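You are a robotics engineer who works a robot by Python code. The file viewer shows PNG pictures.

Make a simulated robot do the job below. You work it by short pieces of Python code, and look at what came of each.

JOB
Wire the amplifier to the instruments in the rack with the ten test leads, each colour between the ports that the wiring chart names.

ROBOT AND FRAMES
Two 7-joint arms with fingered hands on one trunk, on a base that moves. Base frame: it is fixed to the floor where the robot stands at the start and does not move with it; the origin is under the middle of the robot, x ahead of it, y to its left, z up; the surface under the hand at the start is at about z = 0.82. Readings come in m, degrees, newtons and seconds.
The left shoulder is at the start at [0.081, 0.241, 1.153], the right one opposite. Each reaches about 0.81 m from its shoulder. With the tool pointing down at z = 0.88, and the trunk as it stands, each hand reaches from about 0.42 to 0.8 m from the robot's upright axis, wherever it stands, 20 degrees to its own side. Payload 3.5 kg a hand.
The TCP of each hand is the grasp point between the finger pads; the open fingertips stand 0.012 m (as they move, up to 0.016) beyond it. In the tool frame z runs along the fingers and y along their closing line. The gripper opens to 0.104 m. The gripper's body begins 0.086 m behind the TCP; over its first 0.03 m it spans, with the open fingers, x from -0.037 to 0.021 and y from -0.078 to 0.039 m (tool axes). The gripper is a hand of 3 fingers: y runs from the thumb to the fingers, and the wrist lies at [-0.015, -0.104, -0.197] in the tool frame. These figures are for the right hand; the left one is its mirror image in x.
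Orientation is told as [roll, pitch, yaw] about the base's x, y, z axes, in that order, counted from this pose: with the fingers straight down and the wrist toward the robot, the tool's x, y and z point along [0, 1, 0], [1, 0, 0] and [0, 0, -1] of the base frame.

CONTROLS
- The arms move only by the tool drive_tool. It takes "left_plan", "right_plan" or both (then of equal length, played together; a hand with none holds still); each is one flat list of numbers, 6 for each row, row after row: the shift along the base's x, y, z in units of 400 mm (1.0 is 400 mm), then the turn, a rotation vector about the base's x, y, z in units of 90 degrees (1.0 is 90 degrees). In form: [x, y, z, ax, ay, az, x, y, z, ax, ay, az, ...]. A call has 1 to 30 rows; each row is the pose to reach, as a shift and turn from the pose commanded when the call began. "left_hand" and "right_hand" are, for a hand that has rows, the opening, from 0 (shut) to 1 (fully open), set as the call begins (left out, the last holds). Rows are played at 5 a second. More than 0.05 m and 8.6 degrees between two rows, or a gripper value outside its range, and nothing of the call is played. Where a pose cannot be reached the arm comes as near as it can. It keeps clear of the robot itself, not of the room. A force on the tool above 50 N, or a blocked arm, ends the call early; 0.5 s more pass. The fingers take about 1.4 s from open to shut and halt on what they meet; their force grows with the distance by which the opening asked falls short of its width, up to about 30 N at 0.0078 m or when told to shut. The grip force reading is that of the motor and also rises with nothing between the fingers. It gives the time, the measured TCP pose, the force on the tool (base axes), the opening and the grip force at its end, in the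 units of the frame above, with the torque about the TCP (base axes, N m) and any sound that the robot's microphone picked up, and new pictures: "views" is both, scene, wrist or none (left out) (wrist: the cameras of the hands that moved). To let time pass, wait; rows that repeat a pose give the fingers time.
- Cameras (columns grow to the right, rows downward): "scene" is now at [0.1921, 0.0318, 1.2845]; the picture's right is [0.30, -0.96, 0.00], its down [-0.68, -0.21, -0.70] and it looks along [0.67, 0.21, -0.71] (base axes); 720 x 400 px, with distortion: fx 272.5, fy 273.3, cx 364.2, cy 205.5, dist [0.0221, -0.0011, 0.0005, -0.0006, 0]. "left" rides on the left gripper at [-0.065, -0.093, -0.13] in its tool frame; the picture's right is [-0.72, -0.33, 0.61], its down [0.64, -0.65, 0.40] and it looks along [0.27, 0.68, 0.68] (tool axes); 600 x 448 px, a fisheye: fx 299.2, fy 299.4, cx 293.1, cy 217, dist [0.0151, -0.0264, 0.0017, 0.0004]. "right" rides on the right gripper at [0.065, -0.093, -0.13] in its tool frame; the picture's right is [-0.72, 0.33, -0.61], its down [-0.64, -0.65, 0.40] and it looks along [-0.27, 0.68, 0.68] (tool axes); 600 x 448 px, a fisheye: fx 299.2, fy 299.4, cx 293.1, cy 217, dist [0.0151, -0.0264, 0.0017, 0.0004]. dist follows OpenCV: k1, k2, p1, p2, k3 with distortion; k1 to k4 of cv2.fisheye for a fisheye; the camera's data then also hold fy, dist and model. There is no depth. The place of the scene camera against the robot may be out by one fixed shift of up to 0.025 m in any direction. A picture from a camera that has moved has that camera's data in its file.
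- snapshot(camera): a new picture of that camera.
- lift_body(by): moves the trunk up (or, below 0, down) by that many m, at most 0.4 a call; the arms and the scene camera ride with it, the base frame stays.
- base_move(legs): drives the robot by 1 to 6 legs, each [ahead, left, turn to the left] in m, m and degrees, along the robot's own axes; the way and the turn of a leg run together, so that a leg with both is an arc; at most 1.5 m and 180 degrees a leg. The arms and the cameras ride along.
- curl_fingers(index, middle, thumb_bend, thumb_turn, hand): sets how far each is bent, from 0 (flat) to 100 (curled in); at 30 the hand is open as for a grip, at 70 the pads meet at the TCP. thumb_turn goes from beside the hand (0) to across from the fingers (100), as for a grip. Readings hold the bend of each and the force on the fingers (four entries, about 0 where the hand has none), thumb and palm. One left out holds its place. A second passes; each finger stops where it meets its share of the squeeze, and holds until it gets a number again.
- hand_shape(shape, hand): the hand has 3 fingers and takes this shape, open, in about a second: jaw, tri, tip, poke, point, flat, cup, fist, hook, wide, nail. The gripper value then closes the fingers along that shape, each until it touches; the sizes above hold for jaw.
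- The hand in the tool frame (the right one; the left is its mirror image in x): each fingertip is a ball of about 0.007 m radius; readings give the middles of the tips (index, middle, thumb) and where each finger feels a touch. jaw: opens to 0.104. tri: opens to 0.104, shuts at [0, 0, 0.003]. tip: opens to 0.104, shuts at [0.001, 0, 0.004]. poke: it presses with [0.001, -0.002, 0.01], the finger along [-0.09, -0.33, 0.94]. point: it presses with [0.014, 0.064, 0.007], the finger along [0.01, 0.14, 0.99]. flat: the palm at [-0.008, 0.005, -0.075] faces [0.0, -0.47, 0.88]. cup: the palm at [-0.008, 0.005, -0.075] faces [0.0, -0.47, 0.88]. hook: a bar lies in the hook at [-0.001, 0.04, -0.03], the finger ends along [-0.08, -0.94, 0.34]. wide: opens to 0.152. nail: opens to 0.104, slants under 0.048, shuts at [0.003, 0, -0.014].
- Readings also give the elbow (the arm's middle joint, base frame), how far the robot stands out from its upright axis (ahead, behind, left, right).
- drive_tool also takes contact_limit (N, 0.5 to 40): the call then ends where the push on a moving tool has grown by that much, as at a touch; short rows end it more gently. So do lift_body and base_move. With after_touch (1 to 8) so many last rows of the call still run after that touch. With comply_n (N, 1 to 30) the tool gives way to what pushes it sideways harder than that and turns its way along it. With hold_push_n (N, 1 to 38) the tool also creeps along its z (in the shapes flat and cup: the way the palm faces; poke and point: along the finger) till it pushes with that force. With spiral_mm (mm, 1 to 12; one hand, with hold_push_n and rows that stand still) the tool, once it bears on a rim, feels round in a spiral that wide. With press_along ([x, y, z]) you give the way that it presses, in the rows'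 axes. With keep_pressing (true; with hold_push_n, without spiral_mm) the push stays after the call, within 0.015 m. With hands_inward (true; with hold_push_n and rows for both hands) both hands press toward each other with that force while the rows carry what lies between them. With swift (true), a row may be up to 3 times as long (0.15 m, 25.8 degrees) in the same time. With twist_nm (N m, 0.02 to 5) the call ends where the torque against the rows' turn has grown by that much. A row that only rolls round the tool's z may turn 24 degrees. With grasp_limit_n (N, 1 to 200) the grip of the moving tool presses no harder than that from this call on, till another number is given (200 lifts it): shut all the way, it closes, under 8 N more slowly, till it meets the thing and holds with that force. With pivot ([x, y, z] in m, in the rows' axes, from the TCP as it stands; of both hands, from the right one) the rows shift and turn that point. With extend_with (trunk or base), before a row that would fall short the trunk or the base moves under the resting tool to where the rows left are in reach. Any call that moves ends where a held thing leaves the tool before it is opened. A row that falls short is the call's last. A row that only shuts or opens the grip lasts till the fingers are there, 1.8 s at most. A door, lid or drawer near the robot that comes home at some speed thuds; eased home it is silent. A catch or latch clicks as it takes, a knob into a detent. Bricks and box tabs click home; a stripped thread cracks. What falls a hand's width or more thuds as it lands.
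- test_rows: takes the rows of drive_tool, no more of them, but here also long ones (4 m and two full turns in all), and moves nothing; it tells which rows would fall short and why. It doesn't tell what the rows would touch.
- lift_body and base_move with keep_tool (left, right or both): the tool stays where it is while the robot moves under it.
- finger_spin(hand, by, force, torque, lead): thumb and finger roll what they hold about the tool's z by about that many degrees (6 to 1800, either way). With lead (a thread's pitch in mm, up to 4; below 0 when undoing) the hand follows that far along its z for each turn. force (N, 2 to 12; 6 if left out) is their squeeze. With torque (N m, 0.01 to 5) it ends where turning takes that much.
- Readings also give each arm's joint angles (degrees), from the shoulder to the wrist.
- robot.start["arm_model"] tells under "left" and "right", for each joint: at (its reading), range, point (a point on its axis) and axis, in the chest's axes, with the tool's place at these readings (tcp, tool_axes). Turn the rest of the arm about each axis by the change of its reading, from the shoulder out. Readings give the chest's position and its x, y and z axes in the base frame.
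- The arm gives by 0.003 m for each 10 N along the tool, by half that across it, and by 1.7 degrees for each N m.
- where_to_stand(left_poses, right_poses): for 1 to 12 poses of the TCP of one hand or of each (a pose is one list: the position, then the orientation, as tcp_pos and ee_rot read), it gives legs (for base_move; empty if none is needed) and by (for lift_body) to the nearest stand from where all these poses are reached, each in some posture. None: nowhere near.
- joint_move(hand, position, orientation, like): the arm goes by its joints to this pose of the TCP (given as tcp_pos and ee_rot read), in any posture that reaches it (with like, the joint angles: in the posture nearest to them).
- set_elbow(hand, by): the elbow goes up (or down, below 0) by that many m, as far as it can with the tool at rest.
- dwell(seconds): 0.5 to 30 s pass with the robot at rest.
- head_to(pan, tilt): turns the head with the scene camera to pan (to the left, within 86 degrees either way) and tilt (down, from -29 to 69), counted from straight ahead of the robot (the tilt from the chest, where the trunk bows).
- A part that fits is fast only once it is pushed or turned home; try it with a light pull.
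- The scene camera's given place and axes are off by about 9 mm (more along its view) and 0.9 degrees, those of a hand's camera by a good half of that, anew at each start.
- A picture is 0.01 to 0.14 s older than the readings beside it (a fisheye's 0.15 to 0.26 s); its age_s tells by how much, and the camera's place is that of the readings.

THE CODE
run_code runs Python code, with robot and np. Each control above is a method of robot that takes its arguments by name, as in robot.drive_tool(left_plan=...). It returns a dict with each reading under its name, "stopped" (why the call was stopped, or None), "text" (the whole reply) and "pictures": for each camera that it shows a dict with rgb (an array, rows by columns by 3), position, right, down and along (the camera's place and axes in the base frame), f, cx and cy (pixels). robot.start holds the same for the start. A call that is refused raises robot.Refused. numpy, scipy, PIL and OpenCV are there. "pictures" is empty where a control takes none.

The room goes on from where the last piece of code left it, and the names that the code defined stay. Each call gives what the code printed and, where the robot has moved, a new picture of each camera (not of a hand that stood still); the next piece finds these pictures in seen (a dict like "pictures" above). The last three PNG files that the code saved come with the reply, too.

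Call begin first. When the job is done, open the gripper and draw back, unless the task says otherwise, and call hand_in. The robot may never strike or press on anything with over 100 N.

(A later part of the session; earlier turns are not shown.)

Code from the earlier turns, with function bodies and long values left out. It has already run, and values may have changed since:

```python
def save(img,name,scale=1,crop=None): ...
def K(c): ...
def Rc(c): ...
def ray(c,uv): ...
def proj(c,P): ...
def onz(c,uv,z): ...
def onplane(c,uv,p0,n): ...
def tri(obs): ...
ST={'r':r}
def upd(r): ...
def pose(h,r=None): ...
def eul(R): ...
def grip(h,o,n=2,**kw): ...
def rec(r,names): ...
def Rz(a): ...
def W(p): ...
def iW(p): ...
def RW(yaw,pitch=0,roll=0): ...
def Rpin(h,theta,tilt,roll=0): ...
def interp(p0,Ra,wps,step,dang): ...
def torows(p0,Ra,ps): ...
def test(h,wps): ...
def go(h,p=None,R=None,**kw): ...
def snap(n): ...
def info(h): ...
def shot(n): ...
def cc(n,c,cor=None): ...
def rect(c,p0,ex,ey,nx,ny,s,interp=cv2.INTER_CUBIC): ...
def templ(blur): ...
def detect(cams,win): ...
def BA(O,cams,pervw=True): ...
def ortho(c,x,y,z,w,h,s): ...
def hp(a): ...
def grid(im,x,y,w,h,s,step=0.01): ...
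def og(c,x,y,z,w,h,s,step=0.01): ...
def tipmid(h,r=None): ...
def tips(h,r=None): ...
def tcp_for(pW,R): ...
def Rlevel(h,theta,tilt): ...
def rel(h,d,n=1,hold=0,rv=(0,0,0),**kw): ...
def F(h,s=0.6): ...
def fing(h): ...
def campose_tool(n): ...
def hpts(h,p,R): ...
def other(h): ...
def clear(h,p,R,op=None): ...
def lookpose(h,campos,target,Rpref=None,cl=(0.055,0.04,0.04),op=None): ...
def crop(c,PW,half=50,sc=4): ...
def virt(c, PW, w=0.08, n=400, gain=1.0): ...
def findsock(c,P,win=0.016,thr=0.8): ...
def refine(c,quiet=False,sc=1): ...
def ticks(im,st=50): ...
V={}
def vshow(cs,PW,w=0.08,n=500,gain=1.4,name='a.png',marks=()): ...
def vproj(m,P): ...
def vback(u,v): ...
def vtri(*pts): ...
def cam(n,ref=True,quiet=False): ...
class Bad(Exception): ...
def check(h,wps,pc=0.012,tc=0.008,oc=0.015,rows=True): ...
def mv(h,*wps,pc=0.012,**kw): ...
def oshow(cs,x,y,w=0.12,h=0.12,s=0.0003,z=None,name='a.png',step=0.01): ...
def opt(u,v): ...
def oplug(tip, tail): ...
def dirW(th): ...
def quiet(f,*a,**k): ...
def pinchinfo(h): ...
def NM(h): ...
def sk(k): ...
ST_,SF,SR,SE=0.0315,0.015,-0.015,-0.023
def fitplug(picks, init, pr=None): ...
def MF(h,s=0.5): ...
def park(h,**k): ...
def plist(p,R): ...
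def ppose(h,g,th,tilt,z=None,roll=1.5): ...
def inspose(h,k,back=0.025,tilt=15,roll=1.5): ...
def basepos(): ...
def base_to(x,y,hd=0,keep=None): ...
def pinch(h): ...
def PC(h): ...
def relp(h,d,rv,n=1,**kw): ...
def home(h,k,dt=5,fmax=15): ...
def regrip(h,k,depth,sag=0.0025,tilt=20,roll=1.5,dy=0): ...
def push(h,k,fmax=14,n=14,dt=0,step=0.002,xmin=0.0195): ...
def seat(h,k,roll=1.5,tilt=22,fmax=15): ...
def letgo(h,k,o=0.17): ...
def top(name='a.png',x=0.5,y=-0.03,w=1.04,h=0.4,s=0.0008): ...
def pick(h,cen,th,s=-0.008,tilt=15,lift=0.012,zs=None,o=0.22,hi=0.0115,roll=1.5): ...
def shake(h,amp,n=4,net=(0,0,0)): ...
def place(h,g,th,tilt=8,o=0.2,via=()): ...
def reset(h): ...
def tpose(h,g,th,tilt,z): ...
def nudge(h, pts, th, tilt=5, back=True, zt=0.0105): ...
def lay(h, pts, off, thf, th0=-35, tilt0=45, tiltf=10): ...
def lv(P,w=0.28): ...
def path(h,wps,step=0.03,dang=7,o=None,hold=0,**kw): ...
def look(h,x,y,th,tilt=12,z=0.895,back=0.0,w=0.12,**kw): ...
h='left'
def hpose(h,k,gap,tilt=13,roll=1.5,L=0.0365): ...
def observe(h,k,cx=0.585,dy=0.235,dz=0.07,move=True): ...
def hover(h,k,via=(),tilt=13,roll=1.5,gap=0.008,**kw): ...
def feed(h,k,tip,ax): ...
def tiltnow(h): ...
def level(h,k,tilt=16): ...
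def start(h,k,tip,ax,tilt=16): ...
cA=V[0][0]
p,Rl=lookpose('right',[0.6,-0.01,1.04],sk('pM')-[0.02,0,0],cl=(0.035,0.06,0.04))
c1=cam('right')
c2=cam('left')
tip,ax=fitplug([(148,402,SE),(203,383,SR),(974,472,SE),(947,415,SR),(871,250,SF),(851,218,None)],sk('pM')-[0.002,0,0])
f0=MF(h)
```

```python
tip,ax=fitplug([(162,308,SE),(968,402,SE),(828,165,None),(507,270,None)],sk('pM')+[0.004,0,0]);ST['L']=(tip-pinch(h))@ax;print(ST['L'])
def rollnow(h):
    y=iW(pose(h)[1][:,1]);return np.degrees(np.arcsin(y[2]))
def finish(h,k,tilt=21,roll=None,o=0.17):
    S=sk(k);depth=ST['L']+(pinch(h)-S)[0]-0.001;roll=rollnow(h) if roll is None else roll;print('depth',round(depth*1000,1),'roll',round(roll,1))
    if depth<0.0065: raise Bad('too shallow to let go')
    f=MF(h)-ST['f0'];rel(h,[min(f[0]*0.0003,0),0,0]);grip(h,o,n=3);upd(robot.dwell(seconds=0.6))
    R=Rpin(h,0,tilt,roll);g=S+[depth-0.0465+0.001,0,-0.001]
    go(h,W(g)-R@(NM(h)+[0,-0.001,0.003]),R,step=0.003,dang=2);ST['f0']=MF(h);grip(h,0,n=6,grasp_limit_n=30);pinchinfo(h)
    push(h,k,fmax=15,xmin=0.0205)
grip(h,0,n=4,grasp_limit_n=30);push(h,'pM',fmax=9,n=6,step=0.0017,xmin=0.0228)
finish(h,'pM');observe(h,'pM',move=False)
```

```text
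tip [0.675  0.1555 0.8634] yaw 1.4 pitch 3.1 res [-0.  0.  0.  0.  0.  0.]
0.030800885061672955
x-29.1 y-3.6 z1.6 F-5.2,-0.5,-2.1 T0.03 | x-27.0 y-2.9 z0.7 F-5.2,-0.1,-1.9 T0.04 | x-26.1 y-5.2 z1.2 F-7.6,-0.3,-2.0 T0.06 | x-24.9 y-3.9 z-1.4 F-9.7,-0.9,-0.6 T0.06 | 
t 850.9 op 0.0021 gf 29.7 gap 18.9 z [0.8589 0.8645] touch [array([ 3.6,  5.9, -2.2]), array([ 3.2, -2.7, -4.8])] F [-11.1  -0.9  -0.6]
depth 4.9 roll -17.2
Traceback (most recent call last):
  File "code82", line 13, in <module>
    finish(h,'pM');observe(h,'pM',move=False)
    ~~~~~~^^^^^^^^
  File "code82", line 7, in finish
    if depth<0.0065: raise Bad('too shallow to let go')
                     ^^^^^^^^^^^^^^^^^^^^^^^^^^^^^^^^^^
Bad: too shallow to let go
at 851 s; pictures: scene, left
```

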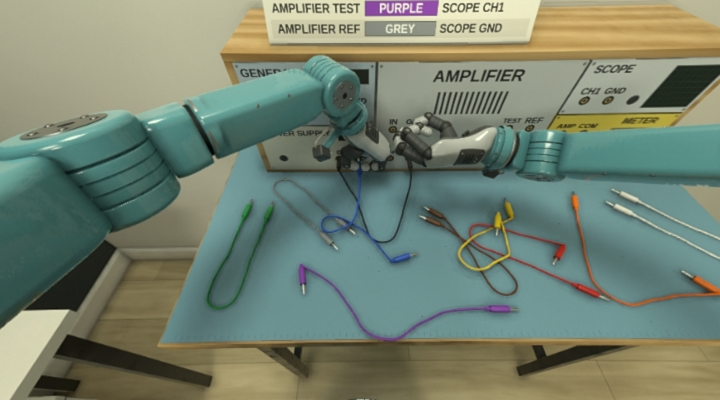

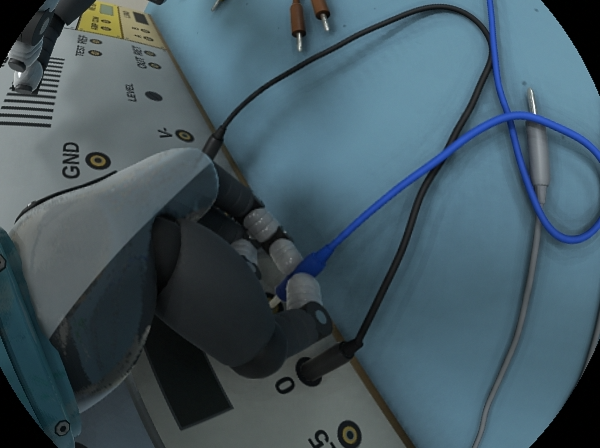

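```python
def axis_err(h,k):
    # offset of the plug-axis point under the pinch from the socket's axis (y,z)
    p,R=pose(h);return (iW(p+R@(NM(h)+[0,-0.001,0.0047]))-sk(k))[1:]
def push(h,k,fmax=14,n=14,step=0.002,xmin=0.0195,mode='comply'):
    f0=ST['f0'];f=MF(h)-f0
    for i in range(n):
        if mode=='comply': lat=np.clip(f[1:]*0.0003,-0.001,0.001)*(abs(f[1:])>1.2)
        else:
            e=axis_err(h,k);lat=np.clip(-0.5*e,-0.001,0.001)*(abs(e)>0.0008)
        rel(h,[step,lat[0],lat[1]]);f=MF(h)-f0;r=ST['r'];tq=np.linalg.norm(r[h+'_ft_torque']);pn=pinch(h)-sk(k)
        print('x%.1f e%.1f,%.1f F%.1f,%.1f,%.1f T%.2f'%(pn[0]*1000,*(axis_err(h,k)*1000),*f,tq),end=' | ')
        if f[0]<-fmax or tq>0.28 or r[h+'_finger_force']<5 or r['stopped'] or pn[0]>-xmin: break
    print();pinchinfo(h)
e=axis_err(h,'pM');print(e)
rel(h,[-0.002,-e[0],-e[1]],n=5);print(MF(h)-ST['f0'],axis_err(h,'pM'))
push(h,'pM',fmax=12,n=6,step=0.0015,xmin=0.0222,mode='axis');observe(h,'pM',move=False)
```

```text
[-0.0015 -0.0054]
[-1.6012  0.7163 -5.28  ] [ 0.0012 -0.0002]
x-23.0 e0.2,0.5 F-3.0,1.6,-4.1 T0.06 | x-22.4 e0.7,0.1 F-4.6,2.3,-4.9 T0.05 | x-21.1 e0.9,0.1 F-6.6,1.2,-4.1 T0.05 | 
t 859.9 op 0.0019 gf 30.4 gap 18.0 z [0.8634 0.8712] touch [array([ 4.4,  5.5, -2.7]), array([ 3.8, -3.1, -6.2])] F [-6.9  0.9 -4.7]
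t 860.9 op 0.0019 gf 29.8 gap 18.0 z [0.8634 0.8712] touch [array([ 4.5,  4.9, -1.9]), array([ 3.5, -3. , -5.9])] F [-6.4  0.2 -4.1]
pinch [-21.2  -1.6   4.1]
at 861 s; pictures: scene, left, a.png
```

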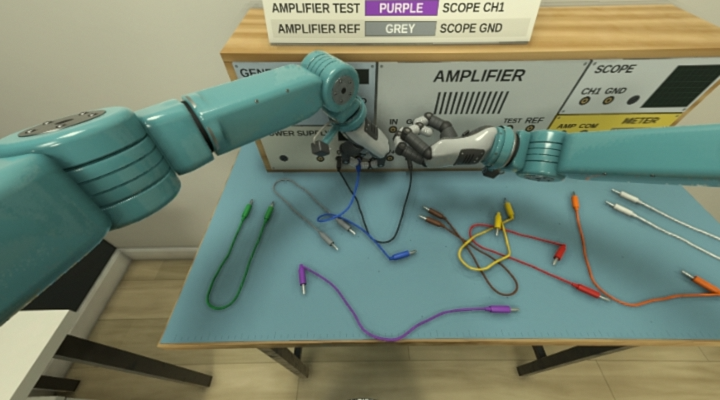

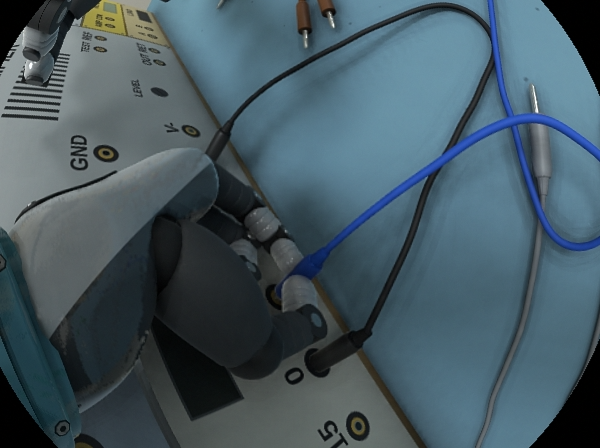

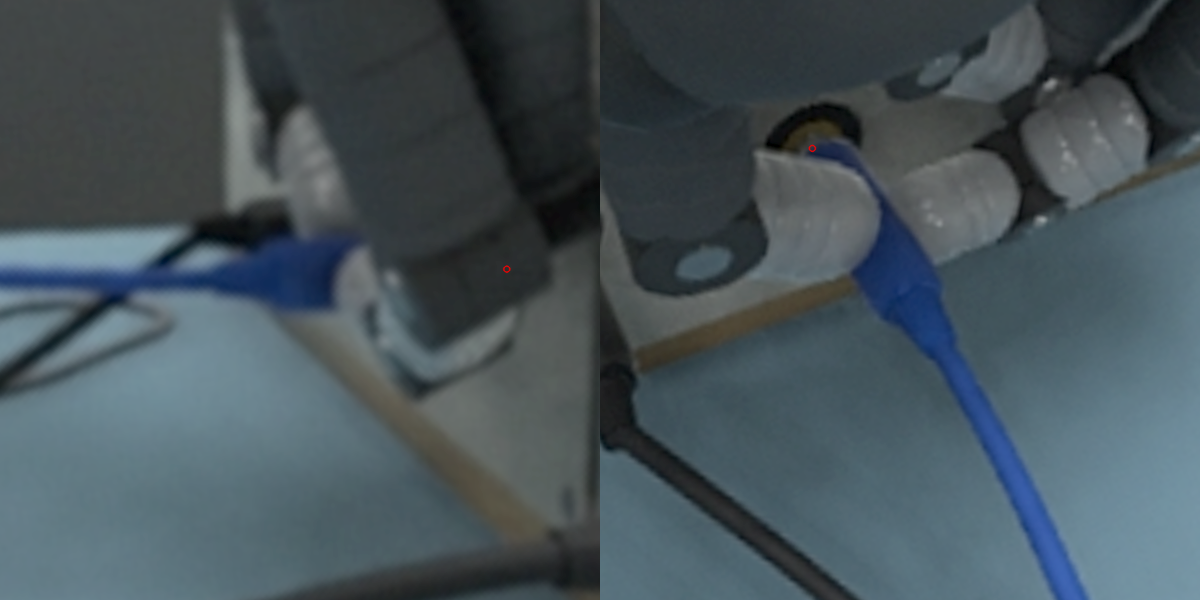

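```python
tip,ax=fitplug([(212,279,SE),(942,350,SE),(812,148,None),(507,270,None)],sk('pM')+[0.009,0,0]);ST['L']=(tip-pinch(h))@ax;print(ST['L'])
def letgo(h,k,o=0.17):
    f=MF(h)-ST['f0'];rel(h,[min(f[0]*0.0003,0),0,0]);grip(h,o,n=3)
    u=-iW(pose(h)[1][:,2]);rel(h,u*0.022+[-0.002,0,0],n=3);rel(h,[-0.04,0,0.012],n=2)
    c1=cam(other(h),quiet=True);vshow([c1],sk(k)-[0.02,0,0.003],0.08,400,marks=[sk(k)-[0.03,0,0]])
finish(h,'pM');letgo(h,'pM')
```

```text
tip [0.6823 0.1552 0.863 ] yaw -0.1 pitch -1.0 res [-0.  0.  0.  0. -0. -0.]
0.032063332619930794
depth 9.9 roll -17.1
t 869.5 op 0.0006 gf 29.7 gap 19.1 z [0.8633 0.8707] touch [array([ 5.9,  5.5, -1.2]), array([ 6.2, -2.7, -5.8])] F [-1.8  0.1 -0.5]
x-35.9 e-1.0,-1.4 F-5.5,-0.2,-0.3 T0.06 | x-35.5 e-0.7,-1.9 F-8.6,0.0,-0.3 T0.05 | x-35.0 e-1.6,-1.3 F-10.4,0.4,-0.4 T0.05 | x-31.8 e-1.0,-2.2 F-8.3,0.1,0.2 T0.01 | x-31.5 e-0.9,-0.8 F-11.3,1.3,0.1 T0.07 | x-30.5 e-2.0,-1.2 F-14.2,1.6,-0.2 T0.08 | x-28.2 e-1.2,-1.8 F-16.4,1.5,-0.3 T0.13 | 
t 877.1 op 0.0008 gf 30.1 gap 18.6 z [0.8617 0.869 ] touch [array([ 4.8,  5.6, -1.6]), array([ 4.6, -3.3, -5.4])] F [-15.5   0.9  -0.5]
at 883 s; pictures: scene, left, a.png
```

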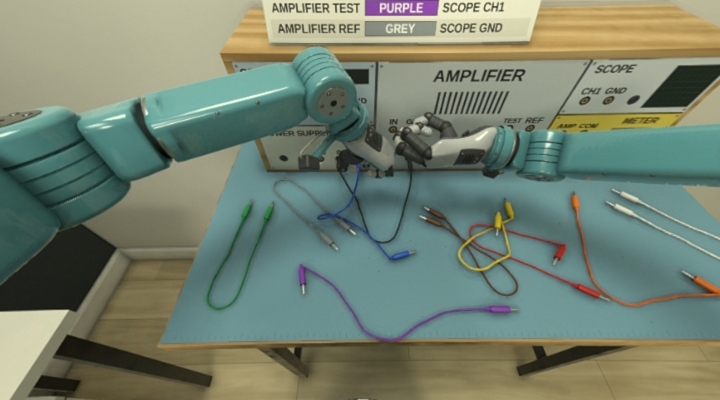

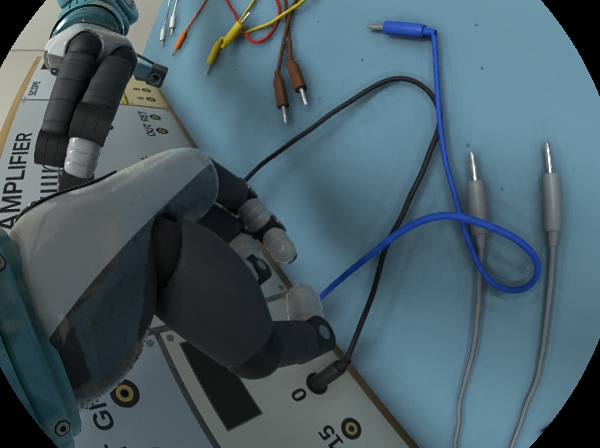

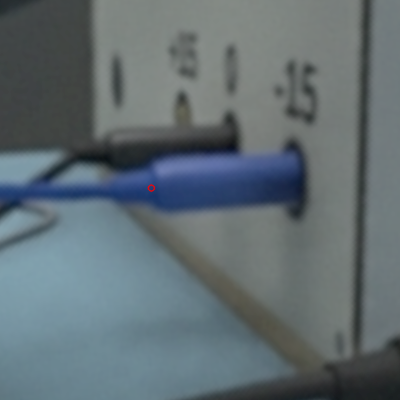

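```python
park('right');reset('right');park('left');reset('left')
base_to(-0.02,0.02)
h='right';mv(h,ppose(h,[0.5,-0.04,0.93],-70,10));c=cam(h,quiet=True);oshow([c],0.48,0.02,0.2,0.22,0.0004,step=0.02)
```

```text
right W [ 0.4982 -0.1741  1.0332] eul [-29.8  -0.2  59.7] F [-0.6 -0.3  0.3] op 0.0209 gf 0.0 q [76.9, 89.4, -59.5, 131.4, 80.7, -52.4, -23.1]
left W [0.4982 0.4811 1.0302] eul [ 30.    0.  -59.7] F [-0.3 -0.4 -0.5] op 0.0193 gf 0.0 q [80.6, 88.4, -63.3, 131.1, 80.5, -52.6, -23.3]
base [-0.025   0.0212  0.32  ]
at 901 s; pictures: scene, right, left, a.png
```

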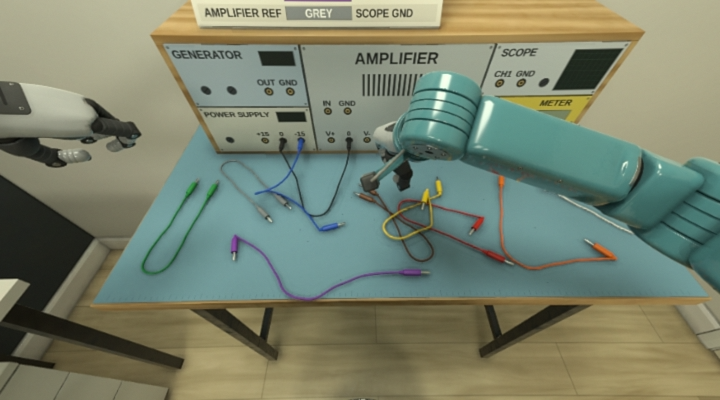

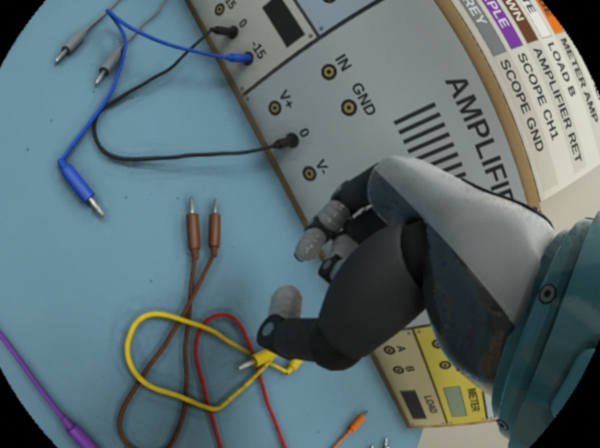

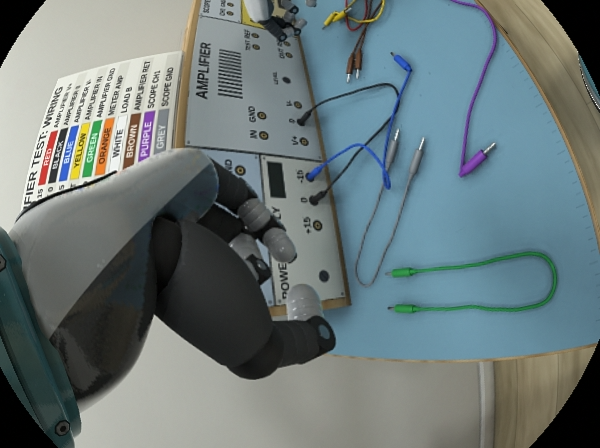

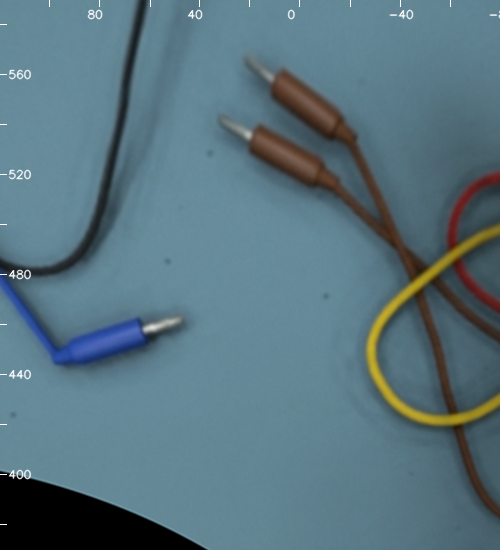

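```python
cen,th=oplug((184,320),(54,358))
nudge(h,[(0.549,0.017),(0.570,0.002),(0.582,-0.03),(0.582,-0.04)],-35)
mv(h,ppose(h,[0.46,0.07,0.89],-70,11))
pick(h,cen,th,s=-0.005,tilt=11)
mv(h,ppose(h,[0.5,0.03,0.885],-45,13),step=0.012,dang=4)
base_to(0.03,0.0,keep='right');pinchinfo(h)
hover(h,'VM',via=[ppose(h,[0.56,0.0,0.885],-10,13)],roll=-8,dz=0.08)
```

```text
plug [0.4532 0.0756 0.8255] -73.7 len 0.0542
tips z [0.8317 0.8337] False
t 928.2 op 0.0073 gf 6.0 gap 20.3 z [0.8275 0.8287] touch [array([-2.3, -1.6, -4. ]), array([ 5.1,  1.4, -2.3])] F [1.3 0.1 2.4]
t 931.4 op 0.0054 gf 5.2 gap 21.3 z [0.8358 0.8377] touch [array([-4. , -3.9, -1.6]), array([ 6.4,  2.4, -3.1])] F [-0.6 -0.2 -0.7]
base [ 0.0342  0.0024 -0.08  ]
t 935.4 op 0.0051 gf 5.8 gap 20.4 z [0.8841 0.8845] touch [array([-1.4, -5.5, -3.8]), array([ 4.1,  3.6, -2.4])] F [-0.3 -0.6  0. ]
right W [ 0.6304 -0.0015  0.8523] eul [-13.    8.3  89.7] F [-0.5  0.3 -0.1] op 0.0051 gf 5.6 q [81.6, 10.0, -81.3, 59.5, 85.0, -57.4, -50.4]
look left tcp [0.6191 0.0905 1.0159] [  95.    1. -132.] clear [0.023  0.085  0.0412] (480, 130)
t 945.5 op 0.0051 gf 5.6 gap 19.1 z [0.8634 0.8682] touch [array([ 1.5, -4.6, -1. ]), array([ 1.7,  4.4, -4.7])] F [-0.1  0.9  0. ]
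pinch [-47.6  -1.4   2.3]
at 946 s; pictures: scene, right, left, a.png
```

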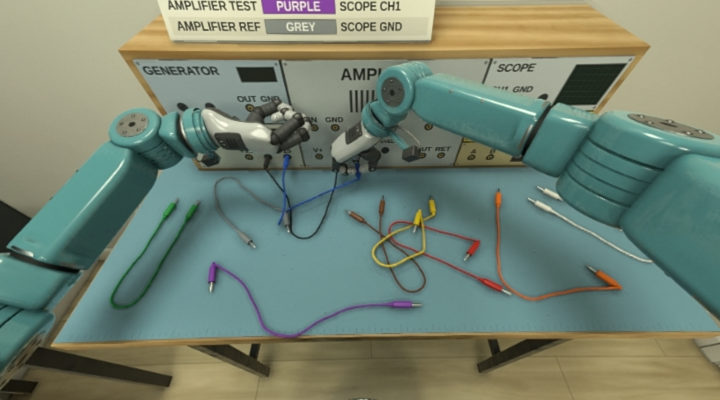

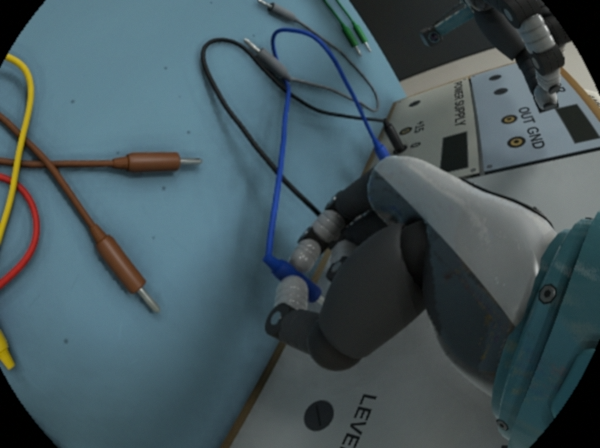

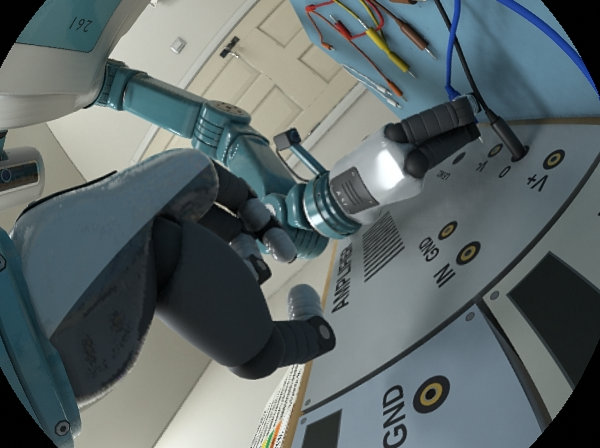

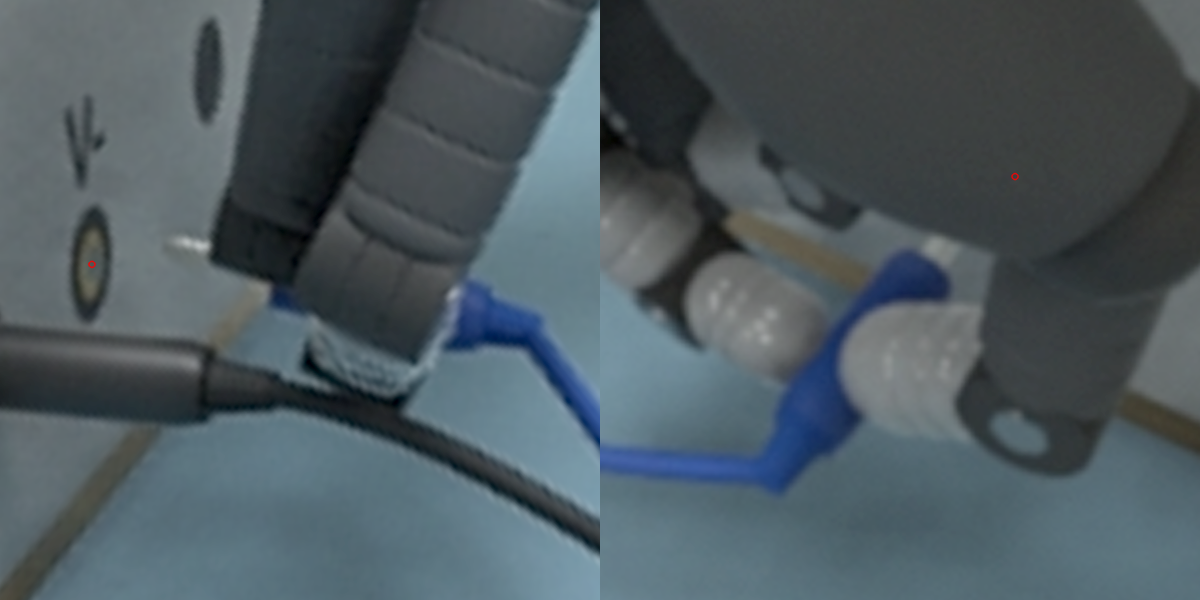

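```python
relp(h,[0,0,-0.002],[16,0,0],n=4);print(rollnow(h));observe(h,'VM',move=False)
```

```text
7.999999999999998
t 947.7 op 0.004 gf 5.5 gap 19.6 z [0.8618 0.8602] touch [array([-0.2, -4.6, -2.2]), array([ 1.9,  6.2, -2.7])] F [-0.3  0.  -0.5]
pinch [-47.1  -3.6  -1.9]
at 948 s; pictures: scene, right, a.png
```

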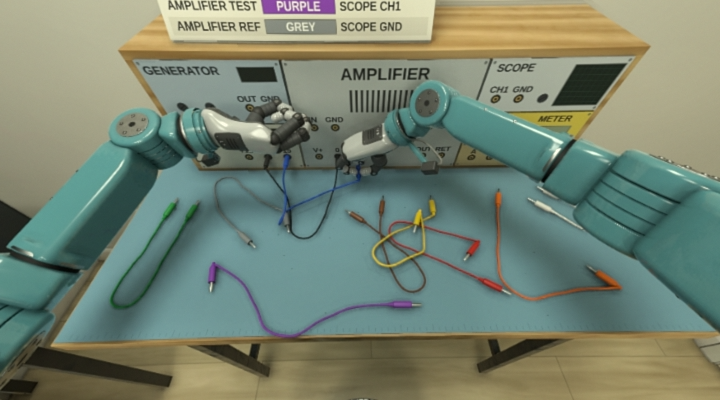

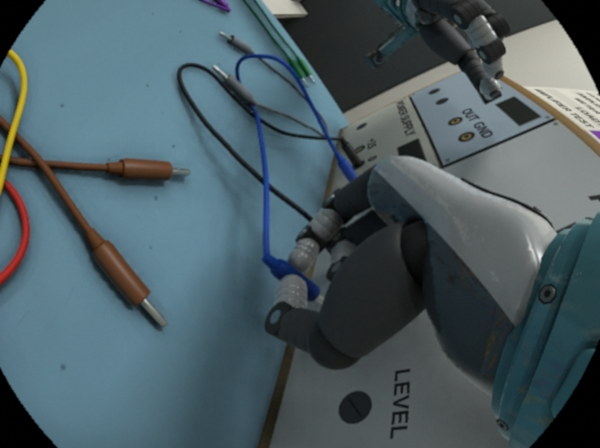

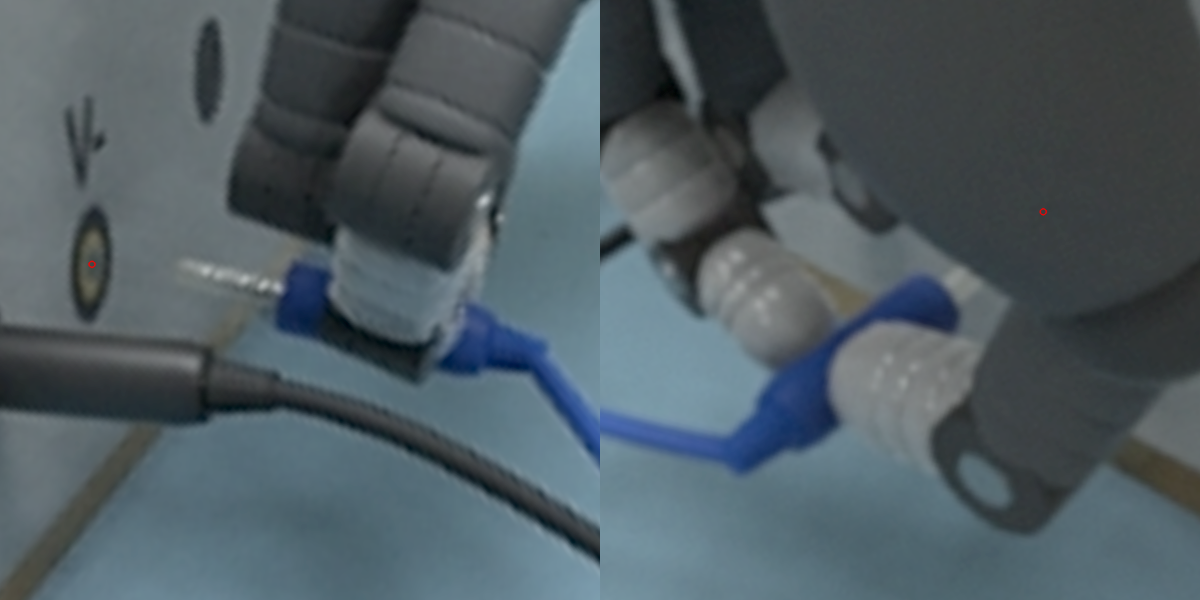

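```python
def feed(h,k,tip,ax):
    S=sk(k);d=S-tip;pit=np.arcsin(ax[2]);d[2]-=0.0015*np.tan(pit);print('offset mm',np.round(d*1000,1))
    yaw=np.degrees(np.arctan2(ax[1],ax[0]));ST['L']=(tip-pinch(h))@ax;ST['pit']=pit
    if abs(yaw)>3:
        rel(h,[0,0,0],rv=[0,0,-yaw*0.7],n=2,pivot=[float(x) for x in W(tip)-pose(h)[0]])
    rel(h,[d[0]-0.003,d[1],d[2]],n=3);f0=MF(h);dep=-0.003
    for i in range(7):
        rel(h,[0.0013,0,0]);dep+=0.0013;f=MF(h)-f0
        if f[0]<-1.4: break
    con=dep+f[0]*0.0004;print('contact depth',round(con*1000,1),np.round(f,1),'L',round(ST['L']*1000,1));ST['f0']=f0
    if con<0.0012: rel(h,[-0.005,0,0]);raise Bad('on the rim')
def level(h,k,tilt=16):
    e=axis_err(h,k);dt=max(0,tilt-tiltnow(h));n=max(2,int(np.linalg.norm(e)/0.001))
    relp(h,[0.0005,-e[0],-e[1]],[0,-dt,0],n=n);f=MF(h)-ST['f0'];print('level',np.round(e*1000,1),np.round(f,1),np.round((pinch(h)-sk(k))*1000,1))
def start(h,k,tip,ax,tilt=16):
    feed(h,k,tip,ax);level(h,k,tilt);grip(h,0,n=4,grasp_limit_n=30)
    push(h,k,fmax=11,n=9,step=0.0016,xmin=max(0.0225,ST['L']-0.0105),mode='axis')
def finish(h,k,tilt=21,roll=None,o=0.17):
    S=sk(k);depth=ST['L']+(pinch(h)-S)[0]-0.001;roll=rollnow(h) if roll is None else roll;print('depth',round(depth*1000,1),'roll',round(roll,1))
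    if depth<0.0065: raise Bad('too shallow to let go')
    f=MF(h)-ST['f0'];rel(h,[min(f[0]*0.0003,0),0,0]);grip(h,o,n=3);upd(robot.dwell(seconds=0.6))
    R=Rpin(h,0,tilt,roll);g=S+[depth-0.0465+0.001,0,-0.001]
    go(h,W(g)-R@(NM(h)+[0,-0.001,0.003]),R,step=0.003,dang=2);ST['f0']=MF(h);grip(h,0,n=6,grasp_limit_n=30);pinchinfo(h)
    push(h,k,fmax=18,xmin=0.0205)
def plugin(h,k,picks,gap=0.01):
    tip,ax=fitplug(picks,sk(k)-[gap,0,0]);start(h,k,tip,ax);finish(h,k);letgo(h,k)
plugin(h,'VM',[(172,272,ST_),(286,295,SF),(540,355,SE),(737,457,SE),(925,302,SF),(962,285,None)])
```

```text
tip [ 0.6602 -0.0012  0.8624] yaw 2.8 pitch 9.7 res [ 0.   0.1  0.2 -0.2 -0.1  0.1 -0.3 -0.1  0.2  0.7 -0.6]
offset mm [11.5  2.3  0.7]
contact depth 4.2 [-1.5 -0.3 -0.4] L 35.3
level [-0.8 -3.6] [-2.2 -0.  -1.6] [-31.3  -0.    2.1]
x-31.4 e0.5,-0.7 F-4.1,0.8,-1.6 T0.05 | x-28.3 e1.3,-2.3 F-6.5,-0.2,-1.1 T0.05 | x-25.6 e-0.8,-1.0 F-1.7,0.1,-2.3 T0.05 | x-25.2 e-0.4,0.8 F-3.9,-2.3,-1.9 T0.09 | x-24.7 e-0.1,0.3 F-5.9,-1.4,-2.5 T0.05 | 
t 963.8 op 0.0007 gf 29.6 gap 18.9 z [0.8677 0.8684] touch [array([ 2.9, -5.1, -3.7]), array([ 3.5,  4.6, -4.2])] F [-5.2 -1.7 -2.2]
depth 9.6 roll 7.8
t 970.4 op 0.0034 gf 29.9 gap 21.1 z [0.8668 0.8653] touch [array([ 4.5, -5.4, -3.7]), array([ 5.3,  6.1, -3.3])] F [-0.1  0.8  0.6]
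x-35.8 e-1.8,-2.3 F-4.9,0.2,0.2 T0.04 | x-34.4 e1.1,-0.7 F-8.3,0.0,0.4 T0.06 | x-33.2 e-0.7,-2.3 F-11.3,0.2,0.2 T0.09 | x-32.8 e-0.3,-2.4 F-13.8,-0.0,0.5 T0.10 | x-30.4 e1.0,-2.7 F-15.2,-0.1,0.8 T0.11 | x-27.9 e-0.4,-0.9 F-11.5,1.4,-0.4 T0.03 | x-27.8 e-0.1,-1.1 F-14.2,-0.3,0.3 T0.08 | x-27.5 e0.0,-1.1 F-18.6,-0.1,0.7 T0.14 | 
t 978.3 op 0.0038 gf 30.0 gap 20.3 z [0.8677 0.8651] touch [array([ 3.2, -3.7, -3.9]), array([ 3.6,  6. , -3.3])] F [-18.   -0.2   0.8]
at 984 s; pictures: scene, right, a.png
```

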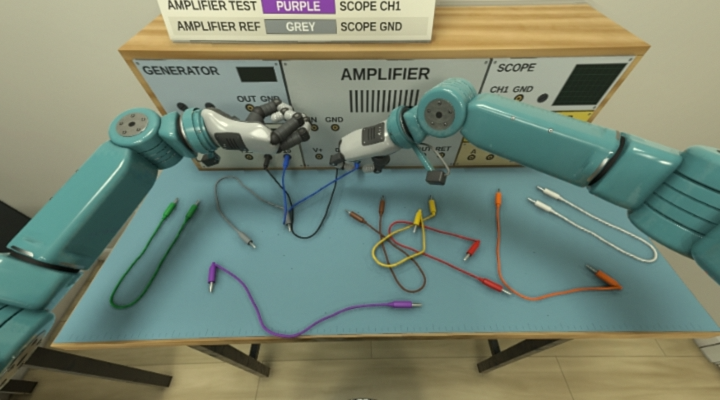

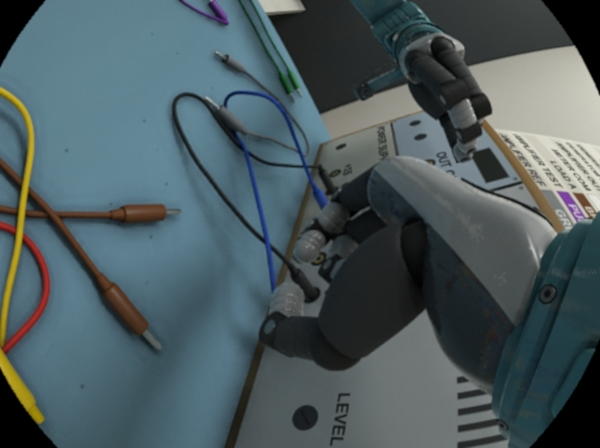

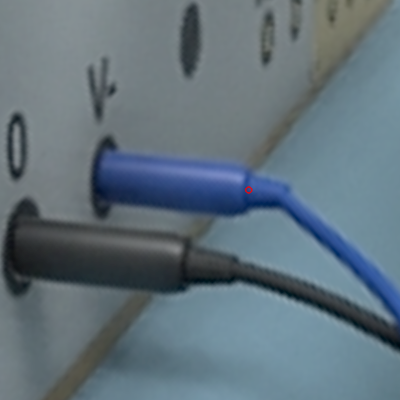

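```python
park('left');reset('left');park('right');reset('right')
base_to(0.0,0.2)
h='right';mv(h,ppose(h,[0.53,0.13,0.95],-70,10));c1=cam(h,quiet=True)
park('right')
h='left';mv(h,ppose(h,[0.53,0.29,0.95],70,10));c2=cam(h,quiet=True)
oshow([c1,c2],0.54,0.21,0.26,0.24,0.0004,step=0.02)
```

```text
left W [0.5002 0.3307 1.0312] eul [ 30.   -0.2 -59.9] F [ 0.8 -1.3  1.5] op 0.0193 gf 0.0 q [-28.1, 92.5, 44.0, 129.5, 81.9, -49.6, -23.9]
OFF right 0.0051 0.3
right W [ 0.4962 -0.3299  1.0259] eul [-29.8   0.2  60.1] F [ 0.4  0.1 -0.3] op 0.0178 gf 0.0 q [80.3, 87.8, -63.9, 129.5, 80.6, -52.2, -24.5]
base [-0.0002  0.1988  0.12  ]
left left hand would fall short: row 7 (row 7: joint 1, 2 at its end (1 is at the shoulder); short by 0.019 m and 3.0 degrees; another posture of the arm reaches the last pose; with extend_with the robot looks for a place from which the rows are in reach)
left fingertips at the last pose, as now bent (base frame): [[0.416, 0.456, 0.949], [0.394, 0.461, 0.985], [0.382, 0.455, 0.95]]
Traceback (most recent call last):
  File "code89", line 6, in <module>
    h='left';mv(h,ppose(h,[0.53,0.29,0.95],70,10));c2=cam(h,quiet=True)
             ~~^^^^^^^^^^^^^^^^^^^^^^^^^^^^^^^^^^^
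  File "code21", line 17, in mv
    if not check(h,wps,pc): raise Bad('not moved')
                            ^^^^^^^^^^^^^^^^^^^^^^
Bad: not moved
at 1003 s; pictures: scene, right, left
```

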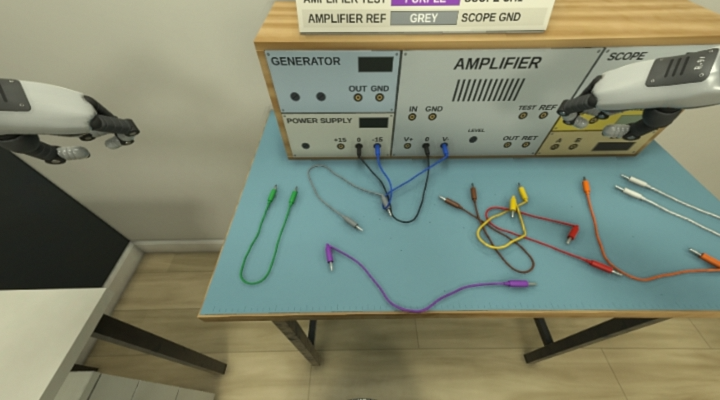

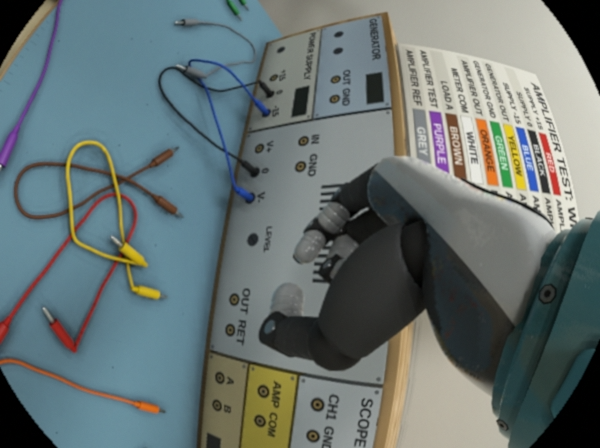

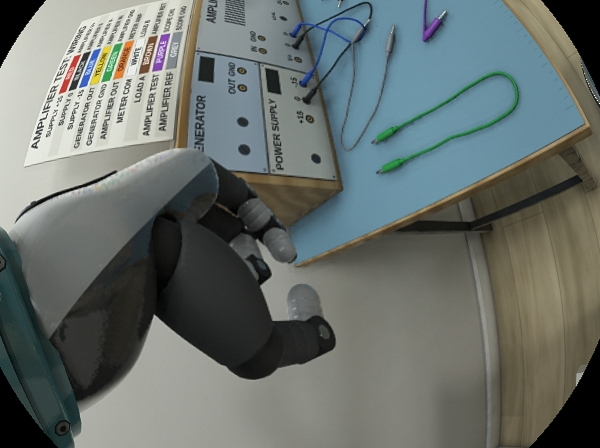

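```python
def reset(h):
    for i in range(3):
        q=ST['r'][h+'_joint angles']
        if q[2]<-45 and q[0]>55: return
        upd(robot.set_elbow(hand=h,by=0.15));print('elbow',iW(ST['r'][h+'_elbow']),ST['r'][h+'_joint angles'])
print(iW(ST['r']['left_elbow']));reset('left')
h='left';mv(h,ppose(h,[0.53,0.29,0.95],70,10));c2=cam(h,quiet=True)
oshow([c1,c2],0.54,0.21,0.26,0.24,0.0004,step=0.02)
```

```text
[0.1093 0.7362 1.1847]
elbow [0.1051 0.7408 1.1916] [-28.8, 92.8, 42.9, 129.4, 80.5, -48.5, -23.6]
elbow [0.1051 0.7408 1.1916] [-28.8, 92.8, 42.9, 129.4, 80.6, -48.5, -23.6]
elbow [0.1051 0.7408 1.1916] [-28.8, 92.8, 42.9, 129.4, 80.6, -48.5, -23.6]
left left hand would fall short: row 7 (row 7: joint 1, 2 at its end (1 is at the shoulder); short by 0.021 m and 3.0 degrees; another posture of the arm reaches the last pose; with extend_with the robot looks for a place from which the rows are in reach)
left fingertips at the last pose, as now bent (base frame): [[0.416, 0.456, 0.948], [0.394, 0.461, 0.984], [0.382, 0.455, 0.95]]
Traceback (most recent call last):
  File "code90", line 8, in <module>
    h='left';mv(h,ppose(h,[0.53,0.29,0.95],70,10));c2=cam(h,quiet=True)
             ~~^^^^^^^^^^^^^^^^^^^^^^^^^^^^^^^^^^^
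  File "code21", line 17, in mv
    if not check(h,wps,pc): raise Bad('not moved')
                            ^^^^^^^^^^^^^^^^^^^^^^
Bad: not moved
at 1008 s; pictures: scene
```

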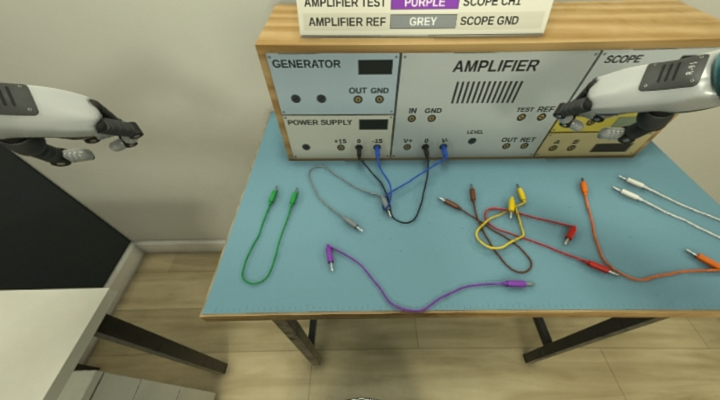

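```python
def parkpose(h):
    sg=1 if h=='left' else -1;b=basepos()
    return W([b[0]+0.5,b[1]+0.26*sg,1.06]),Rpin(h,45*sg,25)
def park(h,**k):
    sg=1 if h=='left' else -1;p=iW(pose(h)[0])
    if clear(h,*pose(h))[2]<0.035: rel(h,[-0.005,0.05*sg,0.005],n=2);p=iW(pose(h)[0])
    wp=[(W([min(p[0],0.56),p[1]+0.02*sg,max(p[2],0.95)]),None)] if (p[0]>0.56 or p[2]<0.95) else []
    return mv(h,*wp,parkpose(h),**k)
def reset(h):
    q=ST['r'][h+'_joint angles']
    if q[2]<-40 and q[0]>55: return
    p,R=parkpose(h)
    upd(robot.joint_move(hand=h,position=[float(x) for x in p],orientation=[float(x) for x in eul(R)],like=[95,60,-75,125,70,-65,10]));info(h)
base_to(-0.12,0.15);reset('left');park('right');info('right')
base_to(-0.02,0.2)
h='left';mv(h,ppose(h,[0.53,0.29,0.95],70,10));c2=cam(h,quiet=True)
oshow([c1,c2],0.54,0.21,0.26,0.24,0.0004,step=0.02)
```

```text
base [-0.1212  0.1499  0.12  ]
left W [0.3781 0.4097 1.0609] eul [ 25.1  -0.1 -45. ] F [0.6 0.5 0.3] op 0.0193 gf 0.0 q [-14.6, 122.1, 39.3, 126.1, 85.6, -47.7, 13.1]
right W [ 0.3787 -0.1086  1.0611] eul [-25.3   0.2  44.7] F [-0.3  0.2 -0.4] op 0.0178 gf 0.1 q [144.8, 64.5, -114.9, 126.2, 80.7, -61.4, 12.9]
base [-0.0193  0.197   0.12  ]
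left left hand would fall short: row 6 (row 6: joint 1, 2 at its end (1 is at the shoulder); short by 0.004 m and 0.0 degrees; another posture of the arm reaches the last pose; with extend_with the robot looks for a place from which the rows are in reach)
left fingertips at the last pose, as now bent (base frame): [[0.414, 0.455, 0.949], [0.392, 0.461, 0.985], [0.38, 0.455, 0.95]]
Traceback (most recent call last):
  File "code91", line 17, in <module>
    h='left';mv(h,ppose(h,[0.53,0.29,0.95],70,10));c2=cam(h,quiet=True)
             ~~^^^^^^^^^^^^^^^^^^^^^^^^^^^^^^^^^^^
  File "code21", line 17, in mv
    if not check(h,wps,pc): raise Bad('not moved')
                            ^^^^^^^^^^^^^^^^^^^^^^
Bad: not moved
at 1016 s; pictures: scene, right, left
```

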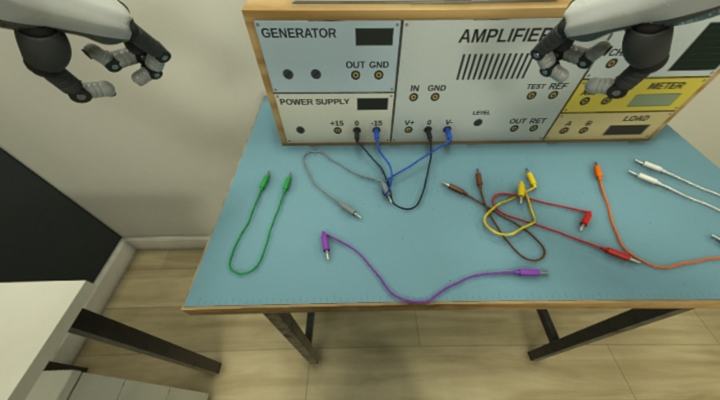

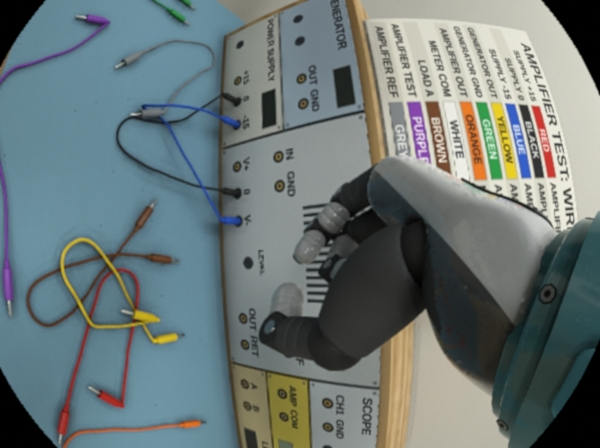

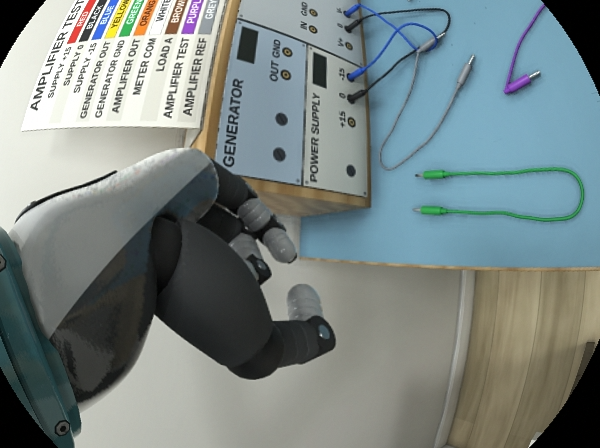

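```python
def reset(h):
    q=ST['r'][h+'_joint angles']
    if q[2]<-40 and q[0]>45: return
    sg=1 if h=='left' else -1;b=basepos()
    p,R=W([b[0]+0.55,b[1]+0.12*sg,1.04]),Rpin(h,65*sg,12)
    r=upd(robot.joint_move(hand=h,position=[float(x) for x in p],orientation=[float(x) for x in eul(R)],like=[95,20,-80,105,45,-95,45]));info(h)
base_to(-0.13,0.15);reset('left')
```

```text
base [-0.1248  0.146  -0.18  ]
left W [0.4242 0.265  1.0393] eul [ 11.9   0.  -25. ] F [-0.8  0.3  0.5] op 0.0193 gf 0.0 q [-41.8, 147.9, 64.5, 107.8, 82.0, -59.7, 50.5]
at 1022 s; pictures: scene, right, left
```

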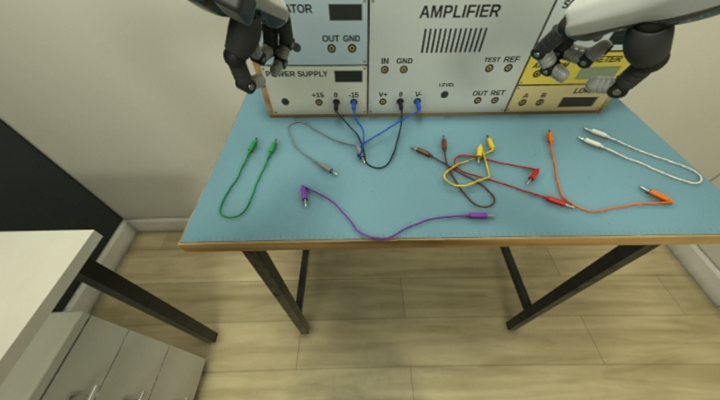

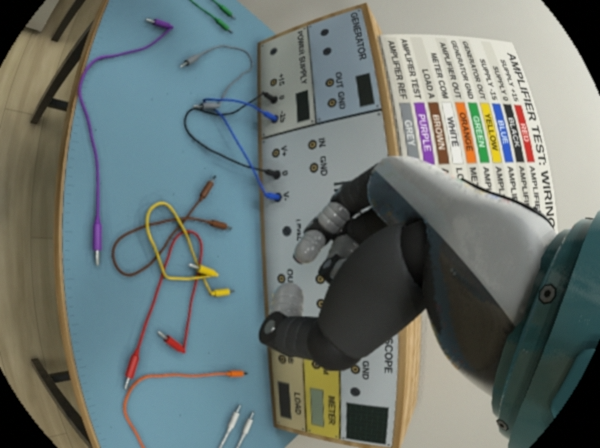

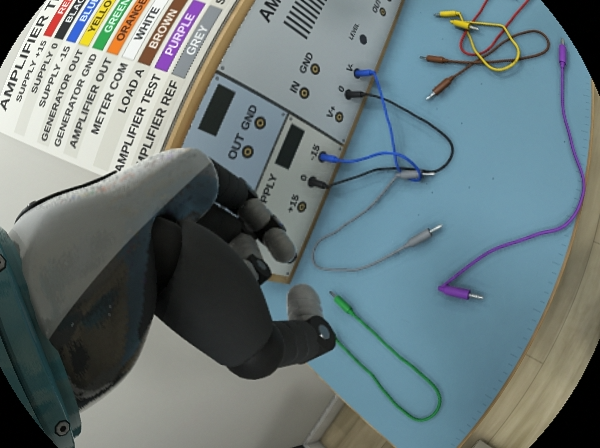

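```python
def reset(h):
    q=ST['r'][h+'_joint angles']
    if q[2]<-40 and q[0]>45: return
    sg=1 if h=='left' else -1;b=basepos()
    if q[1]>85:
        mv(h,(W([b[0]+0.5,b[1]+0.34*sg,1.03]),Rpin(h,28*sg,32)));print(ST['r'][h+'_joint angles'])
        p,R=pose(h);q=list(ST['r'][h+'_joint angles'])
        upd(robot.set_elbow(hand=h,by=-0.12));print(ST['r'][h+'_joint angles'])
    mv(h,(W([b[0]+0.55,b[1]+0.15*sg,1.04]),Rpin(h,55*sg,15)));info(h)
reset('left')
```

```text
[-34.1, 96.2, 59.7, 123.0, 90.0, -52.8, -30.7]
[-34.2, 96.4, 59.7, 123.0, 89.8, -53.0, -30.4]
left W [0.4238 0.2966 1.0396] eul [ 15.    0.3 -35.1] F [-1.1 -0.  -0.4] op 0.0193 gf 0.1 q [-40.8, 140.8, 63.8, 110.8, 82.9, -56.0, 35.8]
at 1026 s; pictures: scene, left
```

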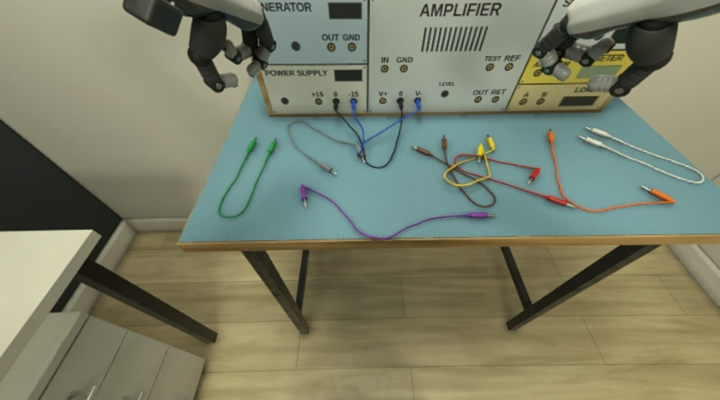

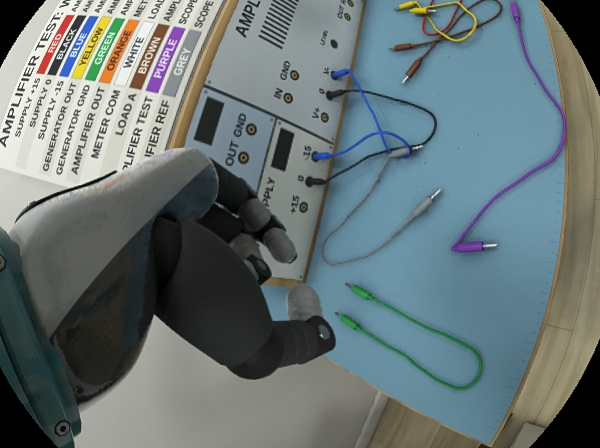

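```python
def reset(h):
    q=ST['r'][h+'_joint angles']
    if q[2]<-40 and q[0]>45: return
    sg=1 if h=='left' else -1;b=basepos()
    p,R=W([b[0]+0.46,b[1]+0.33*sg,1.03]),Rpin(h,30*sg,30)
    mv(h,(p,R));print(ST['r'][h+'_joint angles'])
    for like in ([40,88,-23,131,80,-52,-23],[80.6,88.4,-63.3,131.1,80.5,-52.6,-23.3]):
        if ST['r'][h+'_joint angles'][0]>like[0]: continue
        upd(robot.joint_move(hand=h,position=[float(x) for x in p],orientation=[float(x) for x in eul(R)],like=like));print(ST['r'][h+'_joint angles'])
    mv(h,parkpose(h));info(h)
reset('left')
```

```text
[-27.1, 90.8, 56.7, 131.5, 88.6, -58.6, -24.3]
[-26.6, 91.2, 56.5, 131.4, 88.4, -59.1, -23.5]
[-26.4, 91.1, 56.3, 131.4, 88.4, -59.2, -23.5]
left W [0.3756 0.4038 1.0585] eul [ 25.    0.  -45.1] F [ 0.3 -0.2 -0.1] op 0.0193 gf 0.2 q [-27.8, 117.4, 56.4, 126.1, 82.1, -57.1, 13.4]
at 1036 s; pictures: scene, left
```

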